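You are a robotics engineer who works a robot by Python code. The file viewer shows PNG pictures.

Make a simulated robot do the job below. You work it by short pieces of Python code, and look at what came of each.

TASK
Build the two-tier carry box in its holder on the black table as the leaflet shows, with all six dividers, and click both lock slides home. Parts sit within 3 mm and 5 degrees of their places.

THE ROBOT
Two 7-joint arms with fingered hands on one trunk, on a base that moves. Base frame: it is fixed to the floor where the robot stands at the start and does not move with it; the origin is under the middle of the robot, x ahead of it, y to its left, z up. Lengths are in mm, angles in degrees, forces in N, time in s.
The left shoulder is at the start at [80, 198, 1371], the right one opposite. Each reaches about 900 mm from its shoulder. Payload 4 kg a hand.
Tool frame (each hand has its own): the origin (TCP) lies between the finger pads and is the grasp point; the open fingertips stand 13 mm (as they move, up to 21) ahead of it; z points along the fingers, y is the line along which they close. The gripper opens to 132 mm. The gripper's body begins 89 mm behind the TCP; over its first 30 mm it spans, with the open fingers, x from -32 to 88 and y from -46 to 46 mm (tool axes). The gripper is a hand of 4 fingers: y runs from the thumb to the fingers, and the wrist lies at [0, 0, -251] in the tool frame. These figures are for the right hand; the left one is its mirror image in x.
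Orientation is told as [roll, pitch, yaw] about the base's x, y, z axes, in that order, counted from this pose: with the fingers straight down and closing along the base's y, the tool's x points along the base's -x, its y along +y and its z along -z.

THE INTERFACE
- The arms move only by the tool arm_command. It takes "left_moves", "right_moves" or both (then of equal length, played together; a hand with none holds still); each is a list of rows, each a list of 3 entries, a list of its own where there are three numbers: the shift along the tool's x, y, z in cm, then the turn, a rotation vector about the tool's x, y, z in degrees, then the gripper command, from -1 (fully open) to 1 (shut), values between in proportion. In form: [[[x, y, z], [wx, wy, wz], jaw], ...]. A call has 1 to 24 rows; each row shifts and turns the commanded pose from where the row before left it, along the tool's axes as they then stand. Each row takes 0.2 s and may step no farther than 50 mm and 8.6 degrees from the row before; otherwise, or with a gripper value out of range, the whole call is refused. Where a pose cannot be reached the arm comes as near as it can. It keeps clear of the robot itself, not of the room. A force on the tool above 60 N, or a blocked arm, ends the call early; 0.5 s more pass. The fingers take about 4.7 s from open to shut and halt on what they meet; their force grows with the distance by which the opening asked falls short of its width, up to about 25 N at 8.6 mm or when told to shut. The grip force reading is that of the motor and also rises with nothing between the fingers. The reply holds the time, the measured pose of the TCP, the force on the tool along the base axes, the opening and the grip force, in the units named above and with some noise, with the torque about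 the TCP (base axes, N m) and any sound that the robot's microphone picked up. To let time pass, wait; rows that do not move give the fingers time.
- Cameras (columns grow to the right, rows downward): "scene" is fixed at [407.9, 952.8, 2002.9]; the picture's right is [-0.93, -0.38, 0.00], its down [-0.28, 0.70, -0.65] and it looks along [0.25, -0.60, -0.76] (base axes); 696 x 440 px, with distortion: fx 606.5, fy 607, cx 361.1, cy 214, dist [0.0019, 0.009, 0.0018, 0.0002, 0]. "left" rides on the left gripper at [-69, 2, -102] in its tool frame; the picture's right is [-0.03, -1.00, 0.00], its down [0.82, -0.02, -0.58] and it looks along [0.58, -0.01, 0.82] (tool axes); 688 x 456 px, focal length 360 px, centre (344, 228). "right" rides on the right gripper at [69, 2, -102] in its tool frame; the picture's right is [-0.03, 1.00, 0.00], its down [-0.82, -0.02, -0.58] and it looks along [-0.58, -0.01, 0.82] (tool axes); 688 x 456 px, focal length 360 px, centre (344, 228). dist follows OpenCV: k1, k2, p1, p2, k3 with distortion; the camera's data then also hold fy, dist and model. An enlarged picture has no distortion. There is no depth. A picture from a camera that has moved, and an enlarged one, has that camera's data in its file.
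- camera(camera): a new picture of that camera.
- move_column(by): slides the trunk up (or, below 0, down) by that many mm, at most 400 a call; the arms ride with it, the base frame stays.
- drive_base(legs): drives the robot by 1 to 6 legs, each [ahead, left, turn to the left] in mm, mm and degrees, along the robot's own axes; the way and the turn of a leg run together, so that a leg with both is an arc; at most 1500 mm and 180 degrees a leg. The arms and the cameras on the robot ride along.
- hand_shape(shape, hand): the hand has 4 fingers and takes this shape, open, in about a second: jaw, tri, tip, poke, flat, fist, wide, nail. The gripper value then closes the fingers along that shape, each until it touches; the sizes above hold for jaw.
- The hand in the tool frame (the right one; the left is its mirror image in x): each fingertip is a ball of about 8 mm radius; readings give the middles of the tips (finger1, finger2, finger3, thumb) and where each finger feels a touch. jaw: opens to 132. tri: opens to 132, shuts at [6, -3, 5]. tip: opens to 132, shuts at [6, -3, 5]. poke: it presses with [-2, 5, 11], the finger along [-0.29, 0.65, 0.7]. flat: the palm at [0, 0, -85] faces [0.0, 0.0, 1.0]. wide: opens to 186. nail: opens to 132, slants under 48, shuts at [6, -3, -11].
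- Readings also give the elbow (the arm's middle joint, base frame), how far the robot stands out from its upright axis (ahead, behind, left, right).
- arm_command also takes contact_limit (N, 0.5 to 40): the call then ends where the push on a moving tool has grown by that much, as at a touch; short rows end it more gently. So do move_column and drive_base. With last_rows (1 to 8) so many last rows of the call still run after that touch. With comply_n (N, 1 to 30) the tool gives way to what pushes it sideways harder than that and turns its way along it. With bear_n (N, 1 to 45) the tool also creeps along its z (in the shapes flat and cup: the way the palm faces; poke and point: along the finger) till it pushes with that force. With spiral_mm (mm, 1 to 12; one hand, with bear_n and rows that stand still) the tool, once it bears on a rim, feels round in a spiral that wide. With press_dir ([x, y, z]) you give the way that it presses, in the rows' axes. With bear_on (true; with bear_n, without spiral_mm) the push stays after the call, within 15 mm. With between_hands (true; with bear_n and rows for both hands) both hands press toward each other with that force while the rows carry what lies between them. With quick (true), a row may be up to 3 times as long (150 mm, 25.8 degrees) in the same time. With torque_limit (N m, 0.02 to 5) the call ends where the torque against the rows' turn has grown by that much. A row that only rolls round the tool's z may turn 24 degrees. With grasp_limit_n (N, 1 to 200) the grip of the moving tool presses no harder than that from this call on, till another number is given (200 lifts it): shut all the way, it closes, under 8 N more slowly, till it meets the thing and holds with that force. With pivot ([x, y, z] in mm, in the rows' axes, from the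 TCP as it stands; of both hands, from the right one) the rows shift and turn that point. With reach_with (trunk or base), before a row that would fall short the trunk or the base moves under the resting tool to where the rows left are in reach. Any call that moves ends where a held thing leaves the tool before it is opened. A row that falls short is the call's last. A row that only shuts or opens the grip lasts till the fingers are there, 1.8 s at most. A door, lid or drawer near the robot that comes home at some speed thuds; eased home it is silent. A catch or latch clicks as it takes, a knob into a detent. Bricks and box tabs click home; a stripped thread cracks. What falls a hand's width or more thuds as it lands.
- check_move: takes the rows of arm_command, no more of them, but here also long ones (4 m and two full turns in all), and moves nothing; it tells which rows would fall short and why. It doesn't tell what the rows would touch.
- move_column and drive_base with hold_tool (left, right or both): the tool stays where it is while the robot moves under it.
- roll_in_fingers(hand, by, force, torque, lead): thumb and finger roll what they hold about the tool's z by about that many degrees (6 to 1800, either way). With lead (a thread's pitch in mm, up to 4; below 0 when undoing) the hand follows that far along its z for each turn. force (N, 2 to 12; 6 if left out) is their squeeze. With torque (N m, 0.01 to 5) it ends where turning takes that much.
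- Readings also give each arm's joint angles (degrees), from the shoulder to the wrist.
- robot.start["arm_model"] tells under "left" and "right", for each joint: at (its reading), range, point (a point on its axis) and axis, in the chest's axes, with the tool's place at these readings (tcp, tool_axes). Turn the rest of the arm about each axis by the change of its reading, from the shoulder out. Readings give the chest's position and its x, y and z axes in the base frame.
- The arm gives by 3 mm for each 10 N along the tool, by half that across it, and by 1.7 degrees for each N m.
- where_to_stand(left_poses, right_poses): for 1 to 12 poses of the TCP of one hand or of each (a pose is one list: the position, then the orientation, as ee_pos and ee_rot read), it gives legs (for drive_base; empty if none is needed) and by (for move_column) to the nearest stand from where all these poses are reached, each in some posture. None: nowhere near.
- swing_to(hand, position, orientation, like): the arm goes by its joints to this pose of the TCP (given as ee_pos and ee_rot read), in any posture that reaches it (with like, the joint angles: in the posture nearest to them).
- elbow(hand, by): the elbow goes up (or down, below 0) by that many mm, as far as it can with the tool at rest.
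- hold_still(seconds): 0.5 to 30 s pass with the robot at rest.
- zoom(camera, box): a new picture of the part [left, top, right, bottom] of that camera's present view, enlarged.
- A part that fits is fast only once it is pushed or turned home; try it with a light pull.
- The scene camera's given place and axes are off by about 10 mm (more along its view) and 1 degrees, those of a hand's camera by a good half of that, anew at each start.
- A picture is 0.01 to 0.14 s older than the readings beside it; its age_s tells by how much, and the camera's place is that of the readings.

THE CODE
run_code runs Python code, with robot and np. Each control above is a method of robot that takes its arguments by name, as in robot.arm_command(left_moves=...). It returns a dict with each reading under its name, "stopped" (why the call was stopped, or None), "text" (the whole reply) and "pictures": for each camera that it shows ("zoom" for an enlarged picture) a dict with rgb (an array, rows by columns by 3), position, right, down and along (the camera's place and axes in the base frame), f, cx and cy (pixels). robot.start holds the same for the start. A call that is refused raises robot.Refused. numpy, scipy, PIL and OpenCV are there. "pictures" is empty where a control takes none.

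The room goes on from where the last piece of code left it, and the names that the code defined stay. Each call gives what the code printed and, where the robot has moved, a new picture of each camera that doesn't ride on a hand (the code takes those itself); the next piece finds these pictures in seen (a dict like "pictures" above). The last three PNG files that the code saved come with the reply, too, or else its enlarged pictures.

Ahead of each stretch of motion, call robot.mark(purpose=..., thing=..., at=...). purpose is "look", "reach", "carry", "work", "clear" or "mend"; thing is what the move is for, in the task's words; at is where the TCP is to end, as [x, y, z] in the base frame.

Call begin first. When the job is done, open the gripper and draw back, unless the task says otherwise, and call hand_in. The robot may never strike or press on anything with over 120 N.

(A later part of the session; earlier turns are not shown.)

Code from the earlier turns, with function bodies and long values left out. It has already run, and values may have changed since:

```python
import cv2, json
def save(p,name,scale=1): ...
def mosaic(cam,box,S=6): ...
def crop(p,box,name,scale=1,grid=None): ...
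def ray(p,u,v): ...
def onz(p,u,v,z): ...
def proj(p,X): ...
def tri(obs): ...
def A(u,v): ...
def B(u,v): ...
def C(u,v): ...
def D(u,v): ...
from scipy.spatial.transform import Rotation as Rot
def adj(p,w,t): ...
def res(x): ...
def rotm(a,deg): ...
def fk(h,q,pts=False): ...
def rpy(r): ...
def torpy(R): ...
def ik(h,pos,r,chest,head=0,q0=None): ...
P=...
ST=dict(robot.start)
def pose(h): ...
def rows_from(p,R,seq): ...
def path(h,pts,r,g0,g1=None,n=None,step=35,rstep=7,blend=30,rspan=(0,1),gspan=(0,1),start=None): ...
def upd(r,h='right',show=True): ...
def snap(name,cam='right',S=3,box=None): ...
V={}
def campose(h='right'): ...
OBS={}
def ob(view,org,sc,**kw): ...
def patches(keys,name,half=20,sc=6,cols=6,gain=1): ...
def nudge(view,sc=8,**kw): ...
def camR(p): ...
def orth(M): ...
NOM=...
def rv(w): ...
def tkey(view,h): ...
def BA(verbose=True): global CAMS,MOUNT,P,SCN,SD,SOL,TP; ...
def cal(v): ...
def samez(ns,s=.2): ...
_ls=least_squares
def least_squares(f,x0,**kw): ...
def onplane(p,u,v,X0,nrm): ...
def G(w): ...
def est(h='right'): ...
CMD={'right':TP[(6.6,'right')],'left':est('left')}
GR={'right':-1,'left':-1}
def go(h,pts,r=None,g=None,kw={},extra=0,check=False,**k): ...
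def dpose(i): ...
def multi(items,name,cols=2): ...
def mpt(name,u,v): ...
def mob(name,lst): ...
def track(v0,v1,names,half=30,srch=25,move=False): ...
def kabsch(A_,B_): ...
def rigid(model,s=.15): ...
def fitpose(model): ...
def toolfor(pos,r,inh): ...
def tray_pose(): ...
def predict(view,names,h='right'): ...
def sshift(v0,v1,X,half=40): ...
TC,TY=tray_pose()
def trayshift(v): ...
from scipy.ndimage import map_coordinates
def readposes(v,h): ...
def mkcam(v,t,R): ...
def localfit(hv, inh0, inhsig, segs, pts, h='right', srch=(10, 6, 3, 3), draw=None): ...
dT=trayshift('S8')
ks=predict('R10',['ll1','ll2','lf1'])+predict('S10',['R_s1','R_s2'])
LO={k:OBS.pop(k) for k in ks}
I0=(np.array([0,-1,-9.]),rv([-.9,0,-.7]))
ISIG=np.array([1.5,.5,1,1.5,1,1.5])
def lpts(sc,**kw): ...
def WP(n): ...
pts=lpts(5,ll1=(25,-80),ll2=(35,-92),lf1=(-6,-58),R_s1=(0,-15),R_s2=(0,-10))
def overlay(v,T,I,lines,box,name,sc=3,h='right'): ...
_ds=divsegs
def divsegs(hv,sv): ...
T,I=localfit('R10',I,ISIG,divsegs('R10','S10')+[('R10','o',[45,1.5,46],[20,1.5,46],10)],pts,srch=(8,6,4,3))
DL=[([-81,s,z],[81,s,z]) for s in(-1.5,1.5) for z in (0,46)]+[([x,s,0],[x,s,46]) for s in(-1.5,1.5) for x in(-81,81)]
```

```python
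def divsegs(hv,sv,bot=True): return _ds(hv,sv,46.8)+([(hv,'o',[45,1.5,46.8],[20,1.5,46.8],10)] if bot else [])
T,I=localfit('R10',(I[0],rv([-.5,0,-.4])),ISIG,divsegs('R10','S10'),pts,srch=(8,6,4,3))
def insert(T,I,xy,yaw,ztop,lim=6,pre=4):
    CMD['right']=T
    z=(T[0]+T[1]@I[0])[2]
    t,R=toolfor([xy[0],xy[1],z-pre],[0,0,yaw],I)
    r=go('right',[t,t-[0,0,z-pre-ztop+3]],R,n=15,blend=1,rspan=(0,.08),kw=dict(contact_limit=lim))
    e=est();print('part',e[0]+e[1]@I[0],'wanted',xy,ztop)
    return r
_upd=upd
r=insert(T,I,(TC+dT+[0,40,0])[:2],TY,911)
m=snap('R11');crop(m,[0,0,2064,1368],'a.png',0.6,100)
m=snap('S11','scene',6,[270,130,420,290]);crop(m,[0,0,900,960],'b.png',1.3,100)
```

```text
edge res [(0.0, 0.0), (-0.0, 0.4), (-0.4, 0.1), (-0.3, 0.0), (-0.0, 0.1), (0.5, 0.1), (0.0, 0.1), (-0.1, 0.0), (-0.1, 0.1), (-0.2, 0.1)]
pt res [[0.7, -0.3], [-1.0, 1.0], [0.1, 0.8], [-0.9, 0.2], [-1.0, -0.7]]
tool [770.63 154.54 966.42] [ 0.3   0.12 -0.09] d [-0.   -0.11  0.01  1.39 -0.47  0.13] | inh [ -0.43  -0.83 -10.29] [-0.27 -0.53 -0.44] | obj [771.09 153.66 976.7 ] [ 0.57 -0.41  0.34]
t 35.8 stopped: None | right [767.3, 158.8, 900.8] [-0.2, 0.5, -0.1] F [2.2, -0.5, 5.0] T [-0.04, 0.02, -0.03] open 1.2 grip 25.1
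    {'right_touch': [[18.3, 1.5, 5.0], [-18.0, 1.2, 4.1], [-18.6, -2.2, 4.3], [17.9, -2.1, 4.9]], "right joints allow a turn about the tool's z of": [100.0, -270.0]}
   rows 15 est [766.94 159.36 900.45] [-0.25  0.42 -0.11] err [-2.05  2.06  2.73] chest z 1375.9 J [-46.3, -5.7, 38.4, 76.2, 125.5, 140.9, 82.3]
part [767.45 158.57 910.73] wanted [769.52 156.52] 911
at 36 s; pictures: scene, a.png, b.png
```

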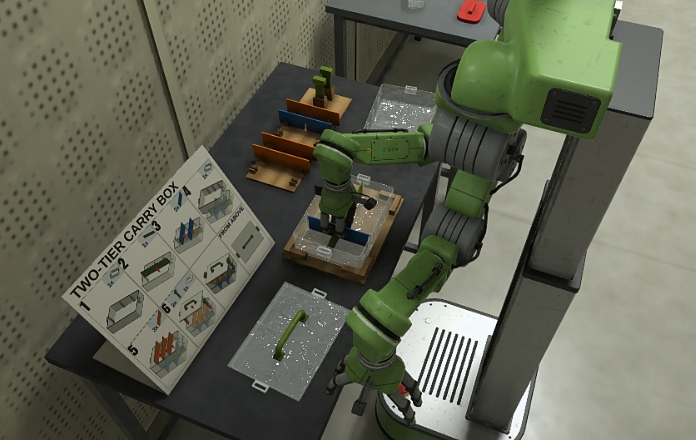

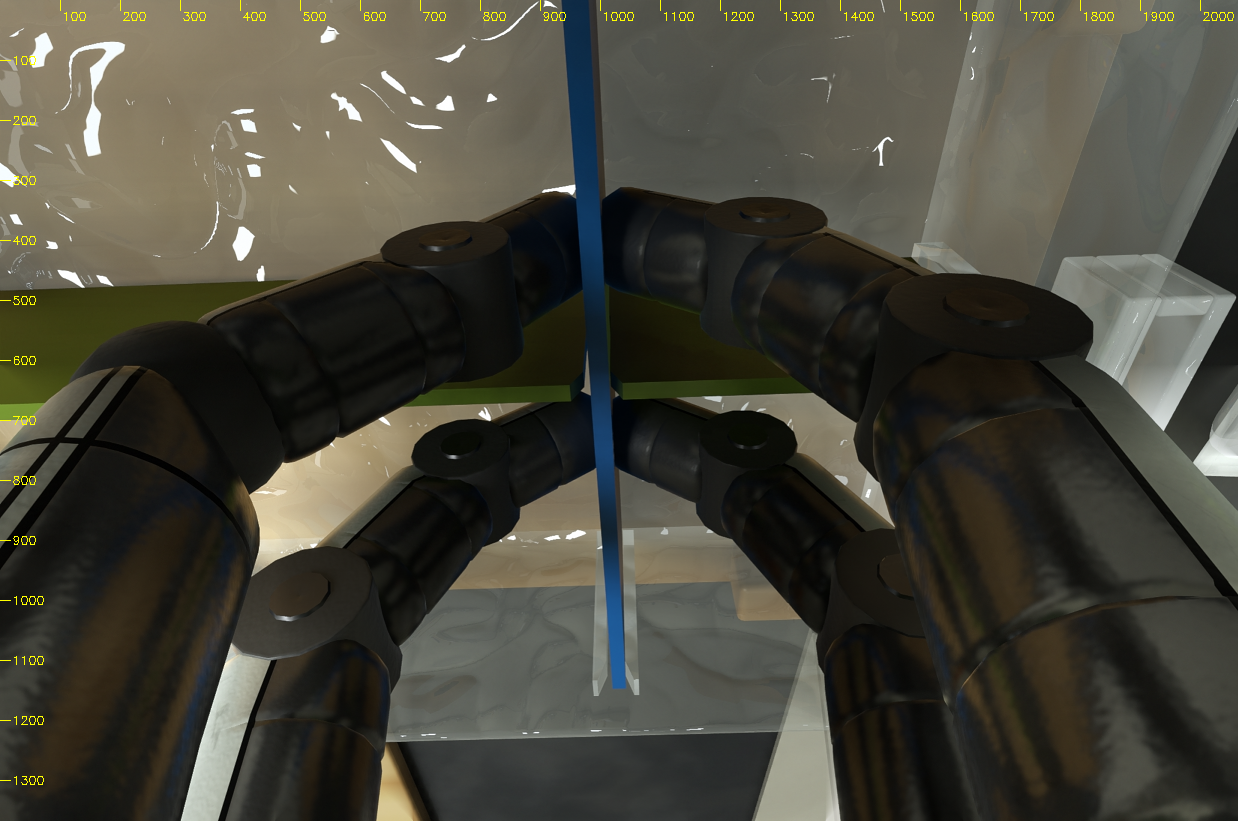

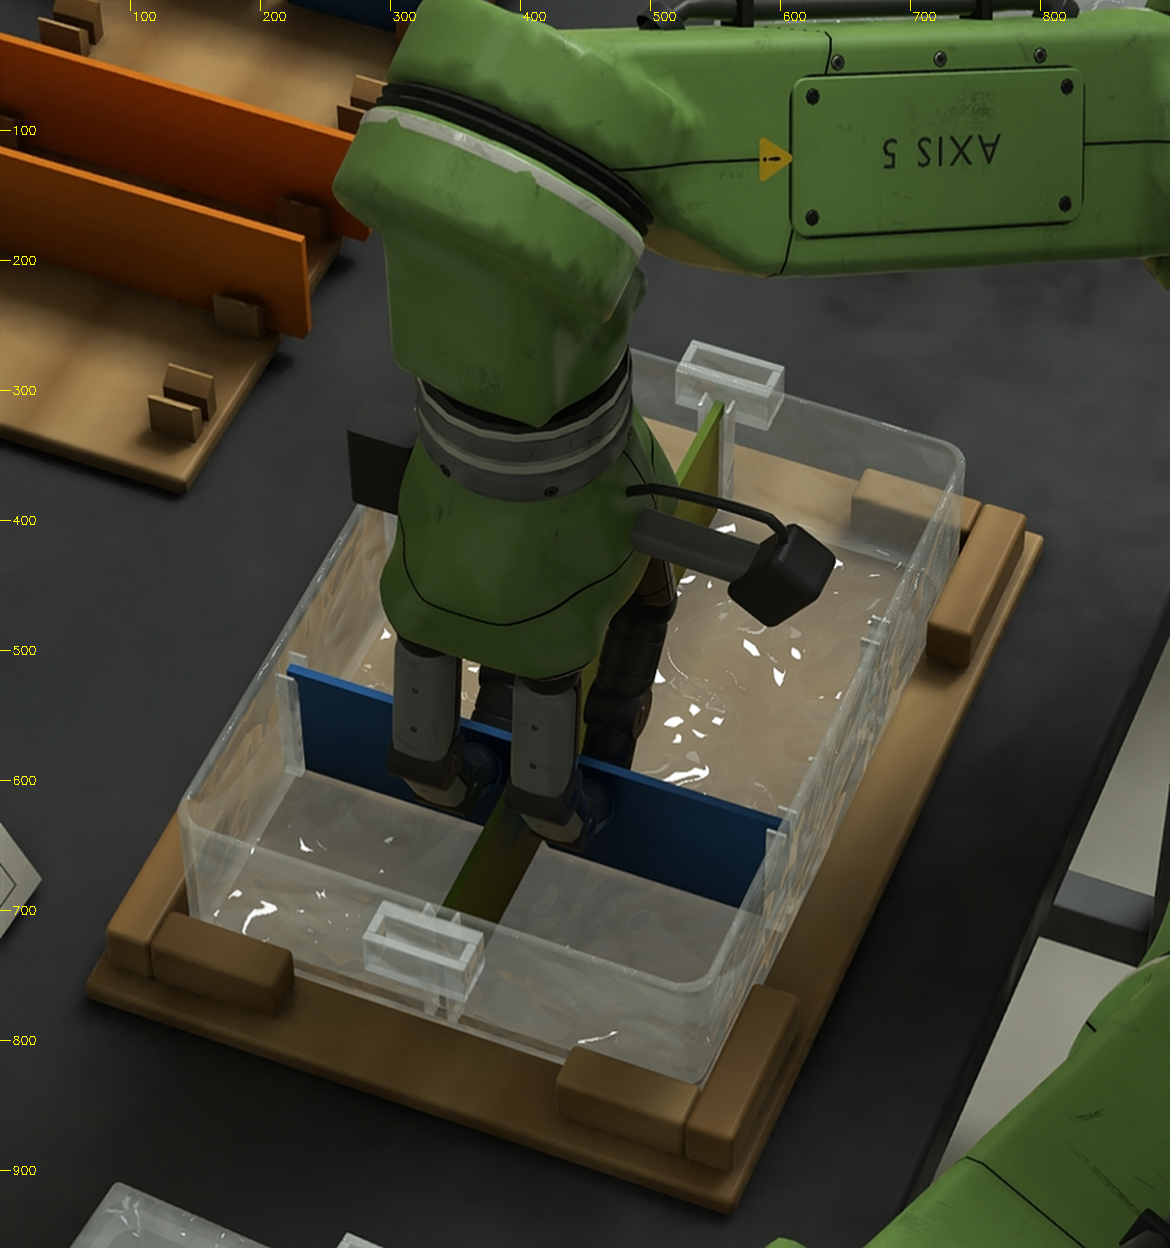

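```python
import re
def cmdpos(h='right',N=6):
    R=CMD[h][1];out=[]
    for k in range(N):
        d=np.ones(3)*((k+.5)/N-.5)
        t=robot.check_move(**{h+'_moves':[[[float(v) for v in R.T@d/10],[0,0,0],GR[h]]]})['text']
        out.append(np.mean(json.loads(t[t.rindex('[['):]),0)-d)
    return np.mean(out,0)-R@np.mean(ST[h+'_fingertips'],0)
print('cmd by check',cmdpos(),'mine',CMD['right'][0])
robot.mark(purpose='clear',thing='blue divider',at=[769,157,950])
CMD['right']=(cmdpos(),est()[1])
c=CMD['right'][0]
r=go('right',[c+[0,0,1.5]],None,G(24),n=1,extra=1)
print('cmd by check',cmdpos(),'mine',CMD['right'][0])
```

```text
cmd by check [767.06 158.35 898.53] mine [768.99 157.3  897.71]
t 36.6 stopped: None | right [767.7, 158.0, 899.8] [-0.3, 0.5, -0.1] F [-0.1, 0.3, -0.3] T [0.0, 0.04, -0.02] open 5.8 grip 0.0
    {"right joints allow a turn about the tool's z of": [100.0, -270.0]}
   rows 2 est [766.7  158.51 899.32] [-0.32  0.53 -0.12] err [-0.36  0.16 -0.71] chest z 1375.9 J [-46.4, -5.8, 38.4, 76.2, 125.5, 140.9, 82.3]
cmd by check [766.95 158.26 900.09] mine [767.06 158.35 900.03]
at 37 s; pictures: scene
```

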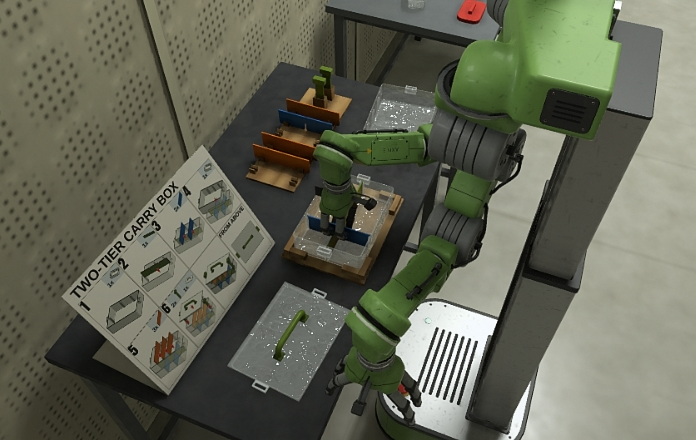

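```python
def grip(h,g,extra=0,kw={}):
    r=upd(robot.arm_command(**{h+'_moves':[[[0,0,0],[0,0,0],g]]*(1+extra)},**kw),h);GR[h]=g;return r
r=grip('right',G(22))
if r['right_opening']<15: r=grip('right',G(22),1)
d,yw,_=dpose(4);print(d,yw)
robot.mark(purpose='reach',thing='blue divider',at=[float(v) for v in d-[0,0,9]])
c=CMD['right'][0]
if r['right_opening']>14:
    r=go('right',[[c[0],c[1],960],[d[0],d[1]+.7,960],d-[0,-.7,9]],[0,0,yw-.3],None,rspan=(.12,.85),blend=35,step=32)
    print('cmd by check',cmdpos(),'mine',CMD['right'][0])
    m=snap('R12');crop(m,[0,0,2064,1368],'a.png',0.6,100)
    m=snap('S12','scene',6,[230,70,420,290]);crop(m,[0,0,1140,1320],'b.png',1.1,100)
    dT=trayshift('S12')
```

```text
t 37.2 stopped: None | right [767.8, 157.9, 899.7] [-0.3, 0.5, 0.0] F [0.9, 0.1, 0.5] T [0.01, -0.01, -0.01] open 22.9 grip 0.0
    {'left_mean force': [-0.19, 0.34, 0.14], 'right_mean force': [-0.17, 0.24, -0.15], "right joints allow a turn about the tool's z of": [100.0, -270.0]}
[1004.86 -162.33  907.27] 0.1518432034308156
t 40.9 stopped: None | right [1004.0, -163.5, 898.5] [-0.2, 0.4, 0.0] F [-0.4, 0.2, 0.0] T [-0.04, -0.01, 0.01] open 22.8 grip 0.0
    {"right joints allow a turn about the tool's z of": [130.0, -220.0]}
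   rows 16 est [1003.95 -163.4   898.47] [-0.28  0.31 -0.02] err [-0.9  -1.77  0.2 ] chest z 1377.2 J [3.4, 19.0, 30.2, 50.5, 136.3, 124.2, 43.6]
cmd by check [1004.35 -161.93  898.52] mine [1004.86 -161.63  898.27]
shift R (array([-0.99,  0.52,  0.  ]), 0.88) L (array([-0.9 ,  0.64,  0.  ]), 0.76) holder (array([-0.17,  0.18,  0.  ]), 0.95)
at 41 s; pictures: scene, a.png, b.png
```

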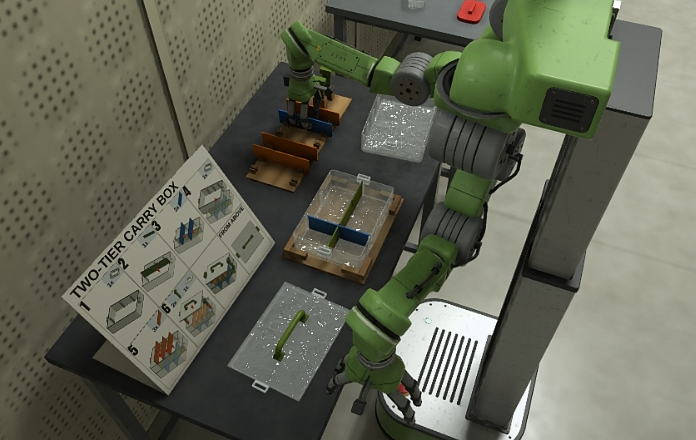

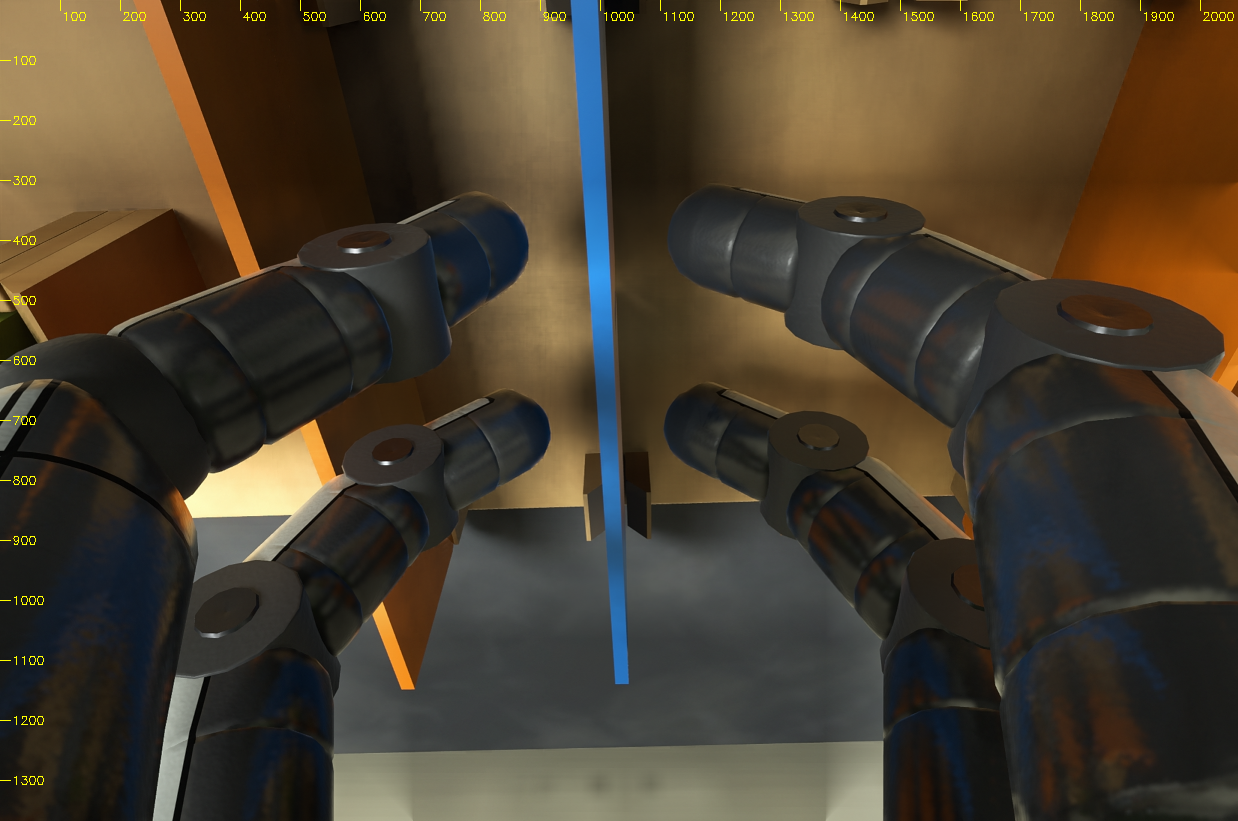

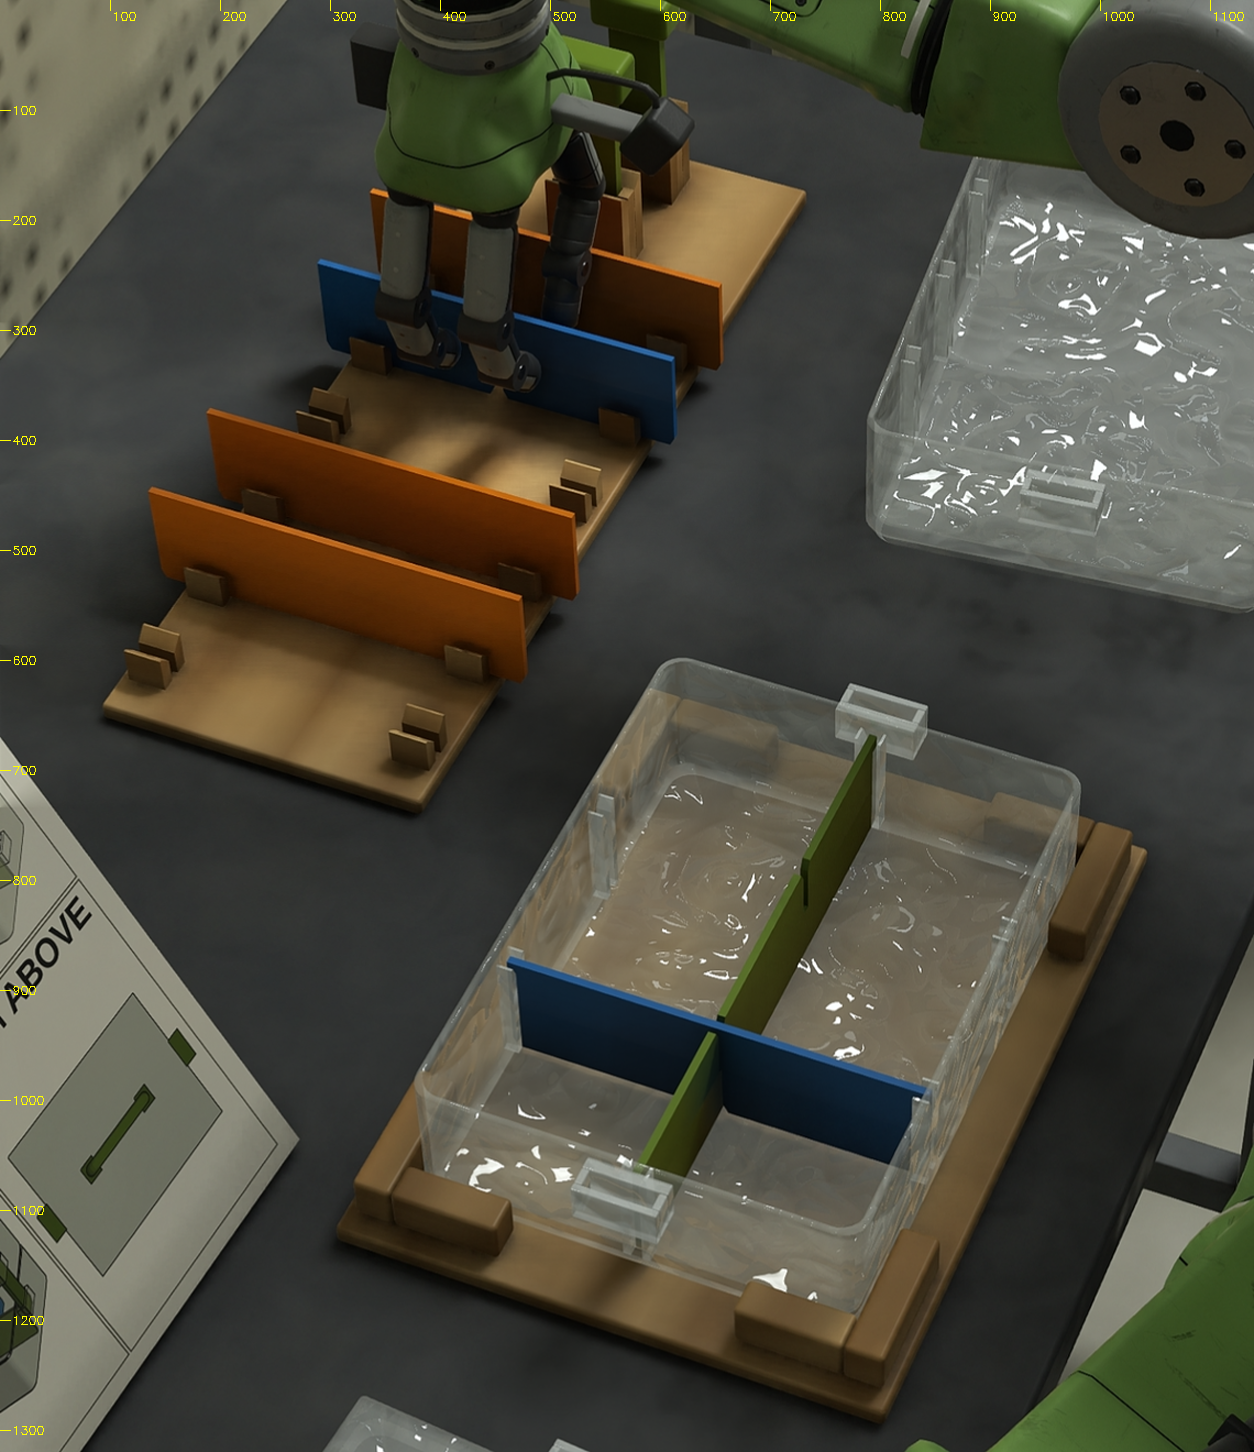

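```python
CMD['right']=(cmdpos(),CMD['right'][1])
r=grip('right',1)
robot.mark(purpose='carry',thing='blue divider',at=[769.5,77.2,901])
c=CMD['right'][0];tg=TC+dT+[0,-40,0]
r=go('right',[[c[0],c[1],985],[tg[0],tg[1]+.8,985],[tg[0],tg[1]+.8,965]],[0,0,TY-.4],blend=30,step=30)
print('cmd by check',cmdpos(),'mine',CMD['right'][0])
m=snap('R13');crop(m,[0,0,2064,1368],'a.png',0.6,100)
m=snap('S13','scene',6,[270,110,420,290]);crop(m,[0,0,900,1080],'b.png',1.1,100)
def pick(lst,name='c.png'):
    global LO
    keep={n:P[n] for v,ns in lst for n in ns};ks=[]
    for n in keep: P[n]=keep[n] if n[1]=='_' else WP(n)
    for v,ns in lst: ks+=predict(v,ns,'left' if v[0]=='L' else 'right')
    P.update(keep);patches(ks,name,30,5,cols=min(5,len(ks)));LO={k:OBS.pop(k) for k in ks}
pick([('R13',['lr1','lr2','lf4']),('S13',['R_s1','R_s2'])])
```

```text
t 42.9 stopped: None | right [1004.0, -163.5, 898.7] [-0.1, 0.1, 0.2] F [-0.1, -0.2, -0.1] T [0.0, 0.01, 0.08] open 0.0 grip 25.0
    {'left_mean force': [-0.07, -0.02, -0.07], 'right_mean force': [-0.04, -0.14, 0.23], 'right_touch': [[18.3, 3.9, 4.0], [-18.1, 2.9, 3.9], [-18.2, 0.5, 3.7], [17.5, 1.7, 4.1]], "right joints allow a turn about the tool's z of": [130.0, -220.0]}
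t 46.4 stopped: None | right [768.2, 79.0, 964.4] [-0.2, 0.1, -0.2] F [0.1, -0.4, -0.3] T [-0.02, 0.0, -0.02] open 0.0 grip 25.5
    {'right_touch': [[18.9, 3.3, 4.4], [-17.5, 3.2, 4.2], [-18.4, 0.4, 3.9], [18.5, 0.8, 5.4]], "right joints allow a turn about the tool's z of": [110.0, -250.0]}
   rows 15 est [768.03  79.41 963.81] [-0.26  0.09 -0.19] err [-1.47  1.42 -1.19] chest z 1379.4 J [-37.5, -22.7, 58.1, 81.8, 108.5, 160.9, 56.6]
cmd by check [769.96  78.3  964.13] mine [769.5   77.99 965.  ]
at 46 s; pictures: scene, a.png, b.png, c.png
```

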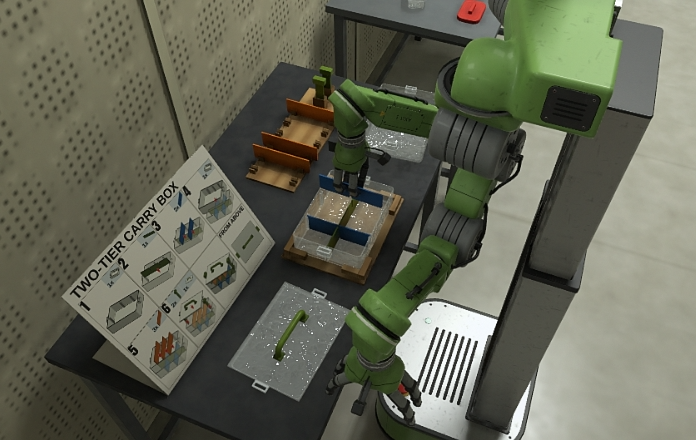

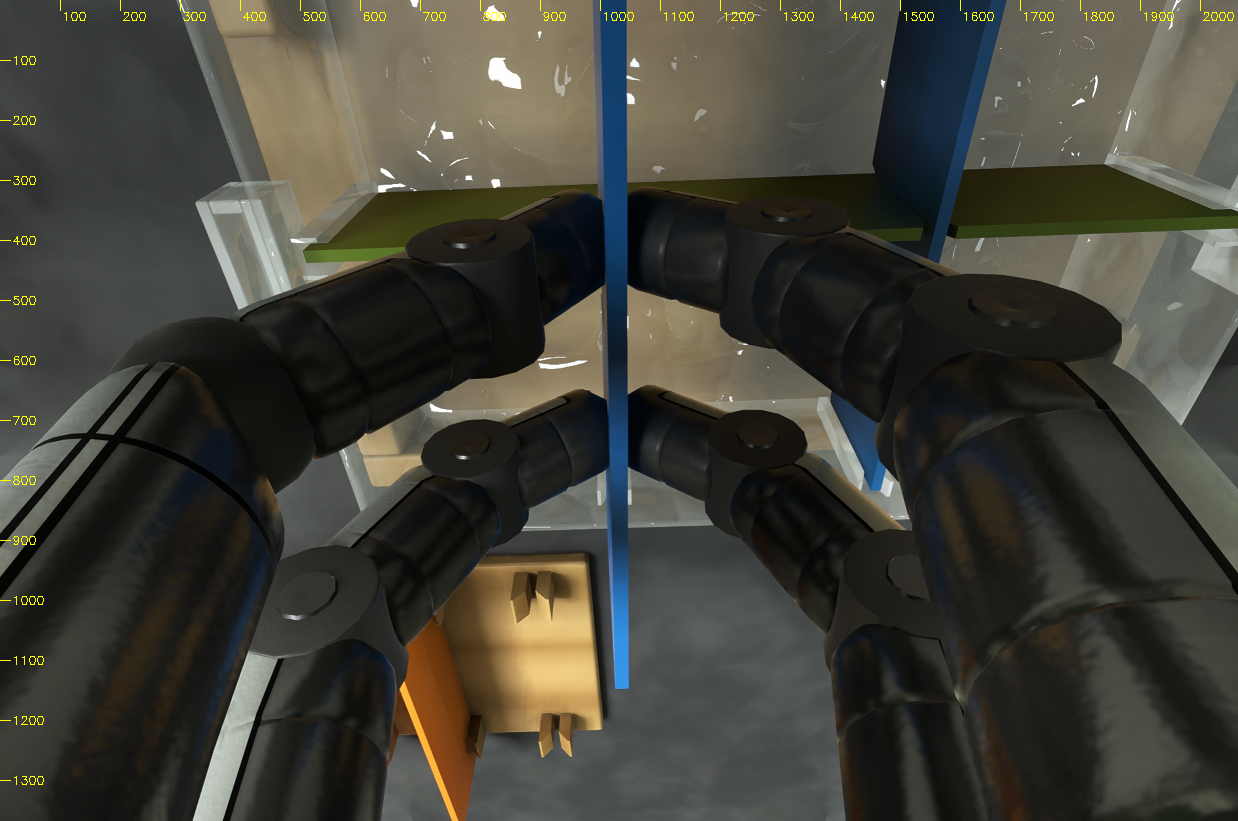

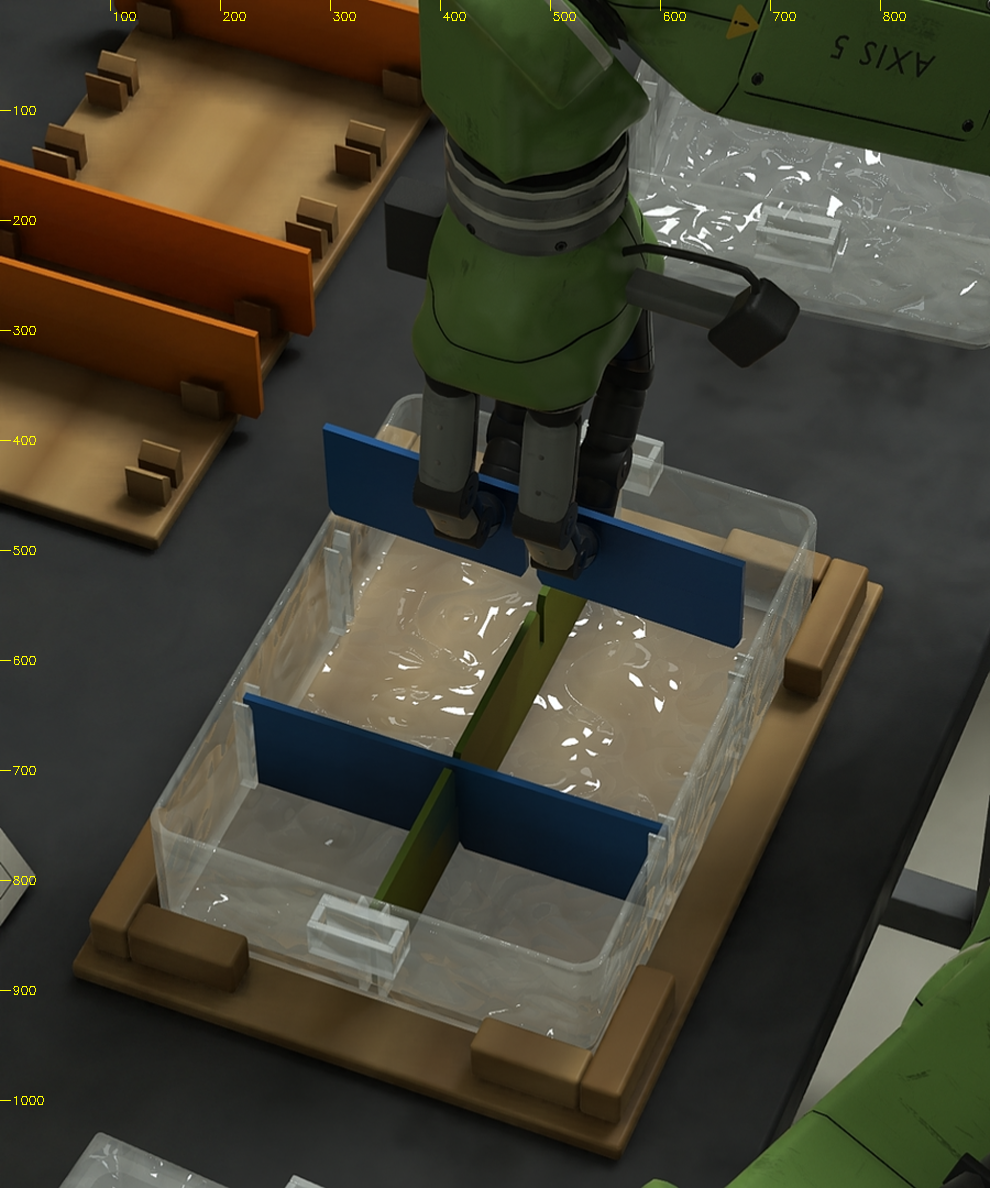

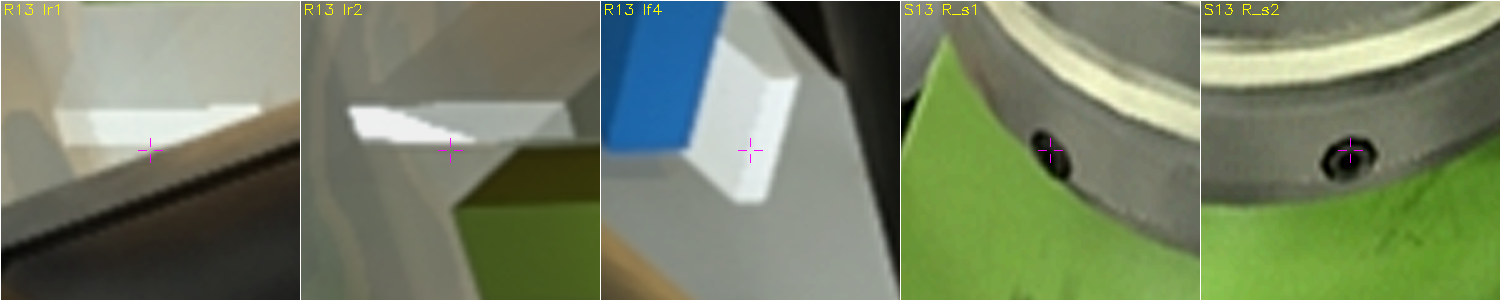

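```python
pts=lpts(5,lr1=(14,-27),lr2=(12,-28),lf4=(16,-10),R_s1=(2,5),R_s2=(0,10))
T,I=localfit('R13',(np.array([-.4,2.2,-10]),rv([0,-.3,1.3])),ISIG,divsegs('R13','S13',False)+[('R13','o',[48,1.5,0],[35,1.5,0],12),('R13','o',[-55,1.5,0],[-79,1.5,0],12)],pts,srch=(12,8,6,4,3))
DL=[([-81,s,z],[81,s,z]) for s in(-1.5,1.5) for z in (0,46.8)]+[([x,s,0],[x,s,46.8]) for s in(-1.5,1.5) for x in(-81,81)]
overlay('R13',T,I,DL,[880,0,1180,1200],'a.png',1.5);overlay('S13',T,I,DL,[270,360,710,610],'b.png',3)
```

```text
edge res [(-0.2, 0.1), (-0.3, 0.1), (0.1, 0.1), (-0.0, 0.1), (-0.0, 0.1), (0.2, 1.0), (-0.1, 0.1), (-1.4, 0.8), (-0.0, 0.0), (0.0, 0.1), (0.6, 0.1)]
pt res [[-0.3, 0.6], [0.1, 0.5], [0.0, -0.5], [-1.0, 0.3], [-0.6, -0.7]]
tool [768.61  78.86 963.8 ] [-0.29  0.03 -0.13] d [-0.03 -0.06  0.06  0.58 -0.55 -0.01] | inh [-1.26  2.01 -9.67] [ 1.78 -0.59  1.34] | obj [769.88  80.91 973.47] [-2.06 -0.59 -1.46]
at 46 s; pictures: a.png, b.png
```

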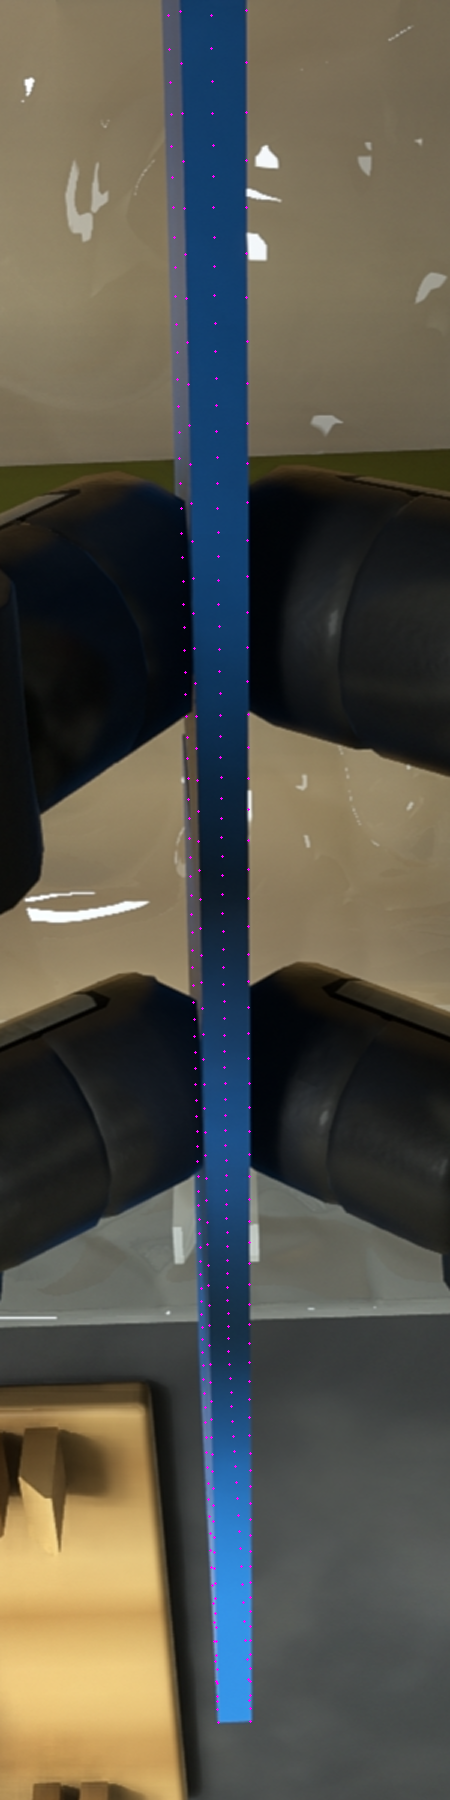

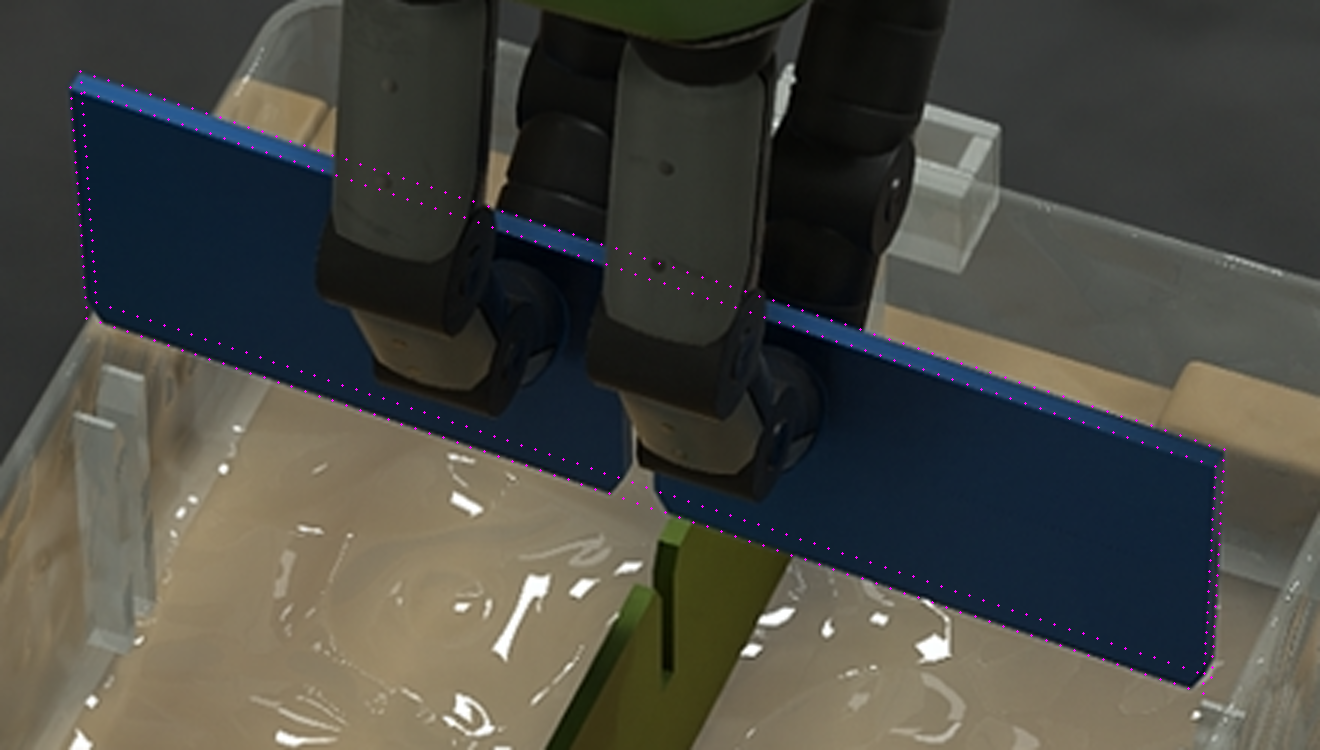

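```python
T,I=localfit('R13',I,ISIG,divsegs('R13','S13',False)+[('R13','o',[48,1.5,0],[35,1.5,0],12),('R13','o',[-55,1.5,0],[-79,1.5,0],12),('R13','o',[45,-1.5,46.8],[25,-1.5,46.8],10)],pts,srch=(6,5,4,3))
def seqmove(h,seq,kw={}):
    rows=rows_from(*CMD[h],seq);r=upd(robot.arm_command(**{h+'_moves':rows},**kw),h);GR[h]=rows[-1][2]
    CMD[h]=(seq[-1][0],seq[-1][1]);CMD[h]=(cmdpos(h),seq[-1][1]);e=est(h);print('   est',e[0],torpy(e[1]),'cmd',CMD[h][0],torpy(CMD[h][1]));return r
def insert(T,I,xy,yaw,ztop,lim=6,pre=3,h='right',wv=.5,over=3,kw={}):
    CMD[h]=(wv*T[0]+(1-wv)*cmdpos(h),T[1]);g=GR[h]
    z=(CMD[h][0]+T[1]@I[0])[2]
    t,R=toolfor([xy[0],xy[1],z-pre],[0,0,yaw],I)
    D_=z-pre-ztop+over;n=int(np.ceil(D_/5))
    seq=[((CMD[h][0]+t)/2,orth(T[1]+R),g),(t,R,g)]+[(t-[0,0,D_*k/n],R,g) for k in range(1,n+1)]
    r=seqmove(h,seq,dict(contact_limit=lim,**kw))
    e=est(h);print('part',e[0]+e[1]@I[0],'wanted',xy,ztop)
    return r
r=insert(T,I,(TC+dT+[0,-40,0])[:2],TY,911)
m=snap('R14');crop(m,[0,0,2064,1368],'a.png',0.6,100)
m=snap('S14','scene',6,[270,110,420,290]);crop(m,[0,0,900,1080],'b.png',1.1,100)
```

```text
edge res [(-0.0, 0.1), (0.0, 0.1), (-0.4, 0.1), (-0.3, 0.1), (0.1, 0.1), (0.2, 1.0), (-0.1, 0.1), (-1.5, 0.8), (-0.1, 0.1), (0.2, 0.1), (0.4, 0.1), (-0.1, 0.1)]
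pt res [[-0.4, 0.7], [0.1, 0.6], [0.0, -0.4], [-1.0, 0.3], [-0.6, -0.7]]
tool [768.61  78.85 963.79] [-0.28  0.03 -0.13] d [-0.02 -0.06  0.06  0.58 -0.56 -0.02] | inh [-1.38  2.01 -9.47] [ 2.32 -0.68  1.34] | obj [770.    80.9  973.24] [-2.6  -0.68 -1.45]
t 50.2 stopped: stopped in row 15 (right hand): the force on the tool changed by as much as was asked; the commanded pose now lies on the row's line, as far along as the tool got | right [768.5, 76.4, 901.9] [2.4, 0.6, 1.3] F [-0.9, 0.0, 1.1] T [0.0, -0.02, 0.0] open 0.0 grip 25.0
    {'right_touch': [[18.6, 3.5, 3.7], [-18.5, 3.1, 4.0], [-19.5, 0.0, 3.6], [18.1, 0.6, 4.7]], "right joints allow a turn about the tool's z of": [110.0, -260.0], 'stopped in row 15 (right hand)': "the force on the tool changed by as much as was asked; the commanded pose now lies on the row's line, as far along as the tool got"}
   est [768.62  76.67 902.02] [2.42 0.58 1.25] cmd [769.07  75.39 901.29] [2.33 0.65 1.4 ]
part [770.06  78.3  911.55] wanted [769.5   77.19] 911
at 50 s; pictures: scene, a.png, b.png
```

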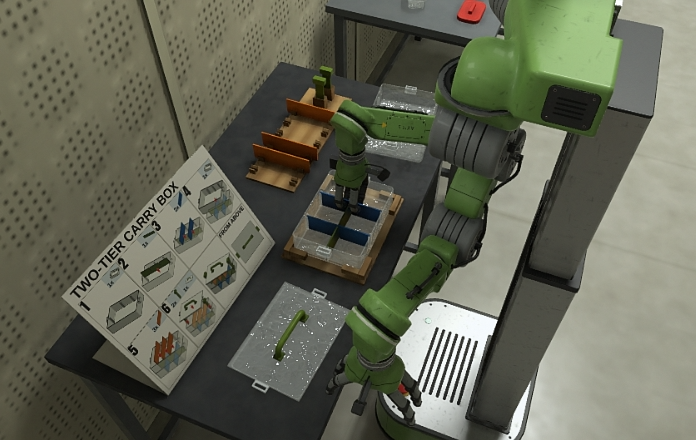

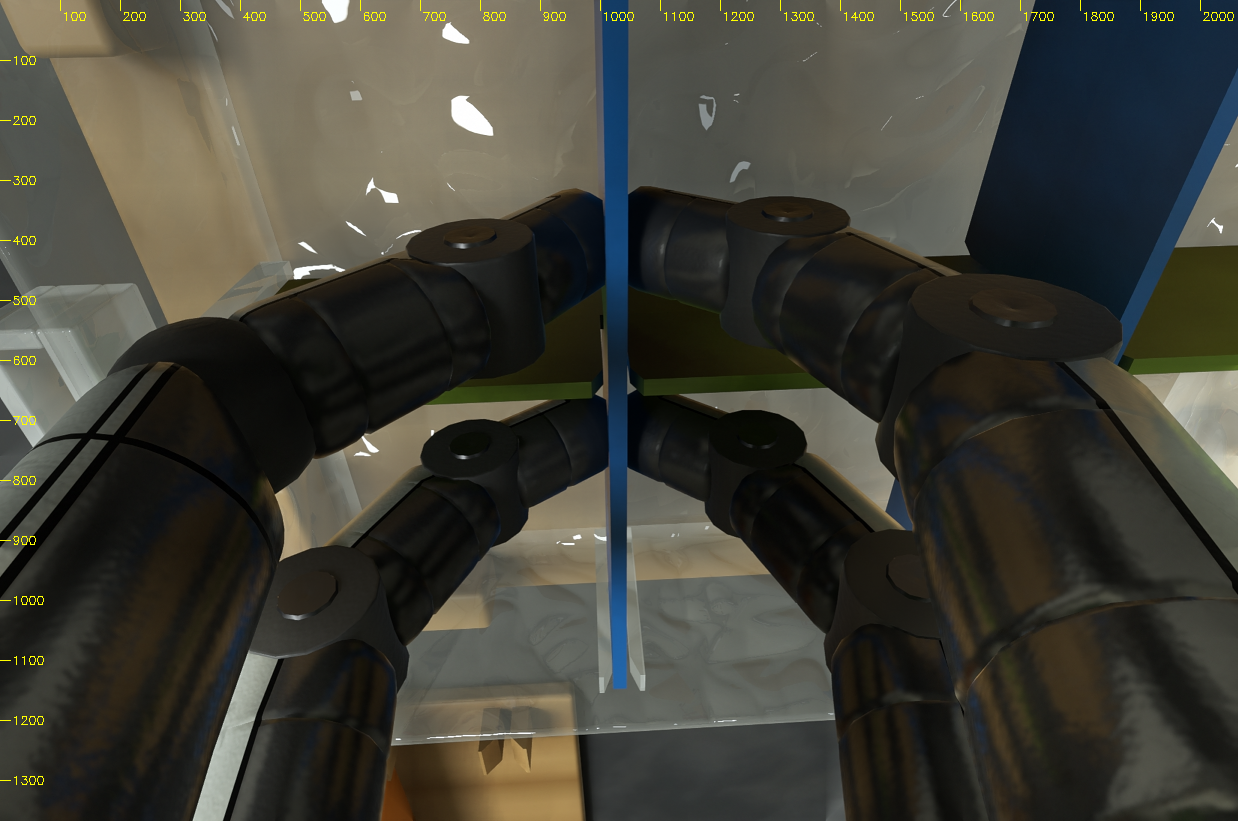

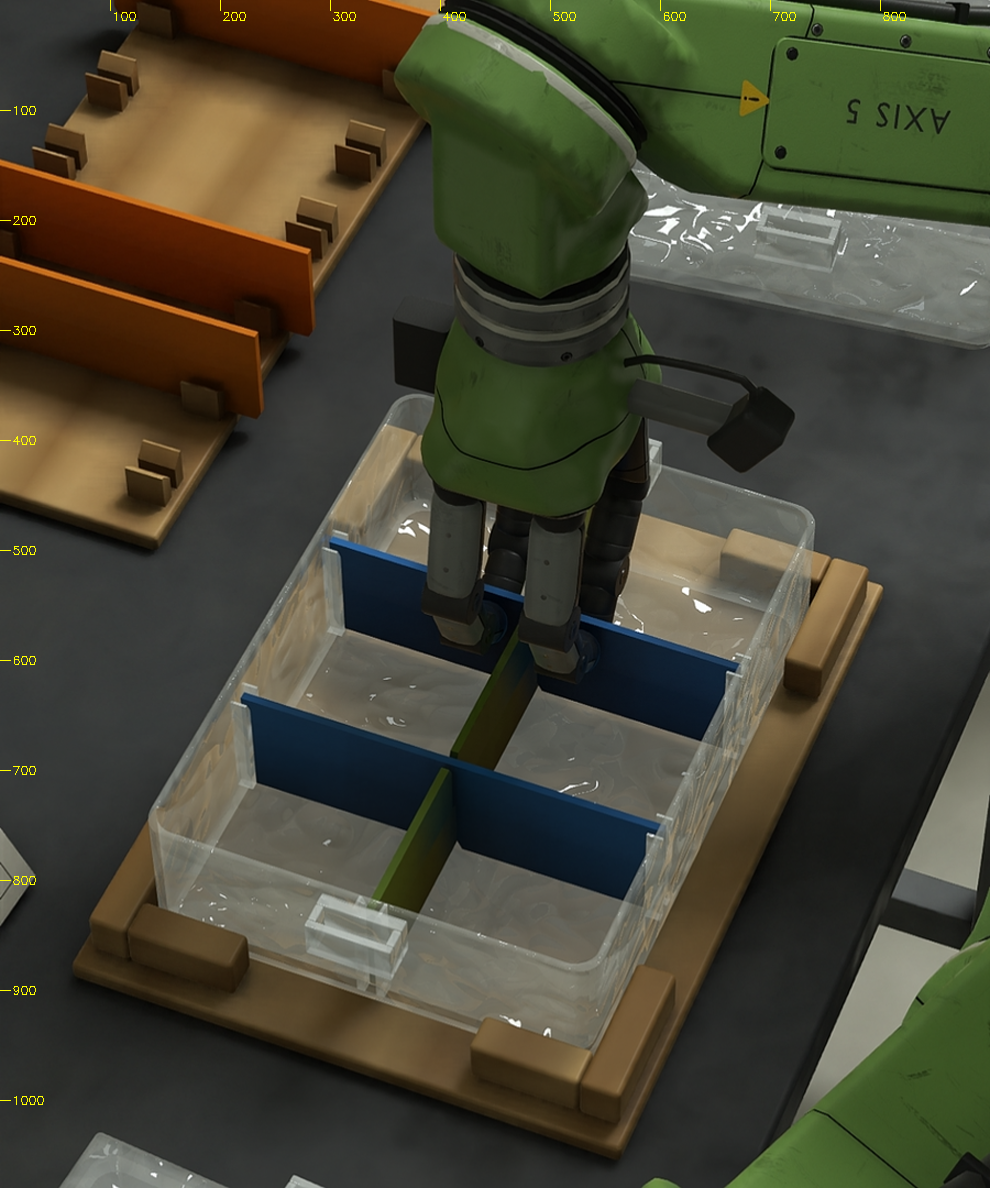

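```python
un=['u%s%d'%(e,i) for i in range(1,7) for e in 'nf']
UC=np.mean([P[n] for n in un],0);d=np.mean([P['uf%d'%i]-P['un%d'%i] for i in range(1,7)],0);UY=np.degrees(np.arctan2(d[1],d[0]));print(UC,UY,np.linalg.norm(d))
ex=rotm([0,0,1],UY)[:,0];ey=rotm([0,0,1],UY)[:,1]
print([round((P['uf%d'%i]-UC)@ey,1) for i in range(1,7)])
c2=cal('R2');c0=cal('M0')
for hw in (83.8,84.3):
    print(hw,[onplane(c2,250+u/1.6,v/1.6,UC+ex*hw,ex)[2].round(1) for u,v in((1500,930),(1000,986),(500,1048))],[onplane(c0,*C(u,v),UC-ey*(hw+30),ey)[2].round(1) for u,v in((600,132),(950,193))])
robot.mark(purpose='clear',thing='blue divider',at=[769,77,960])
r=grip('right',G(24))
c=CMD['right'][0]
robot.mark(purpose='reach',thing='upper tray',at=[float(UC[0]),float(UC[1]),890])
if r['right_opening']>14:
    r=go('right',[[c[0],c[1]-1.5,970],[UC[0],UC[1],970],[UC[0],UC[1],945]],[0,0,90+UY],-1,rspan=(.14,.95),gspan=(.2,1),blend=30,step=28)
    r=upd(robot.hand_shape(shape='wide',hand='right'));print(r['right_fingertips']);GR['right']=-1
    m=snap('R15');crop(m,[0,0,2064,1368],'a.png',0.8,100)
    m=snap('S15','scene',6,[270,40,470,290]);crop(m,[0,0,1200,1500],'b.png',1,100)
    dT=trayshift('S15')
```

```text
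[ 760.43 -264.56  909.11] 6.10455366134408 159.11666107348165
[np.float64(-60.5), np.float64(-51.0), np.float64(-4.7), np.float64(4.6), np.float64(51.1), np.float64(60.5)]
83.8 [np.float64(918.4), np.float64(917.5), np.float64(917.9)] [np.float64(918.3), np.float64(919.2)]
84.3 [np.float64(917.6), np.float64(916.7), np.float64(917.1)] [np.float64(917.9), np.float64(918.8)]
t 51.6 stopped: None | right [768.5, 76.1, 901.4] [2.3, 0.7, 1.3] F [0.7, 0.0, 0.7] T [0.01, 0.0, -0.02] open 24.3 grip 0.1
    {'left_mean force': [-0.01, -0.25, 0.01], 'right_mean force': [-0.13, 0.09, 0.96], "right joints allow a turn about the tool's z of": [110.0, -260.0]}
t 55.1 stopped: None | right [763.1, -161.5, 971.0] [0.9, -0.3, 68.1] F [0.7, -0.2, -0.6] T [-0.01, 0.01, -0.01] open 90.9 grip 0.1
    {'right hand out of reach, approached as far as the arm can': "row 12 (row 12: the arm would meet the robot's body; short by 7.0 mm and 2.0 degrees)", "right joints allow a turn about the tool's z of": [230.0, -30.0]}
   rows 17 est [ 763.28 -161.35  970.27] [ 0.94 -0.3  67.98] err [  2.84 103.21  25.27] chest z 1376.3 J [6.5, -53.8, 82.9, 81.7, 122.4, 145.6, -42.0]
t 56.0 stopped: None | right [763.1, -161.5, 971.0] [0.9, -0.3, 68.1] F [-0.3, 0.0, -0.1] T [-0.01, 0.07, -0.03] open 172.7 grip 0.0
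[[18.1, 100.0, -10.4], [-17.2, 101.6, -11.9], [-17.2, -99.9, -12.0], [17.9, -99.2, -11.5]]
shift R (array([-0.26,  0.66,  0.  ]), 0.88) L (array([-0.38,  0.85,  0.  ]), 0.76) holder (array([-0.08,  0.21,  0.  ]), 0.96)
at 56 s; pictures: scene, a.png, b.png
```

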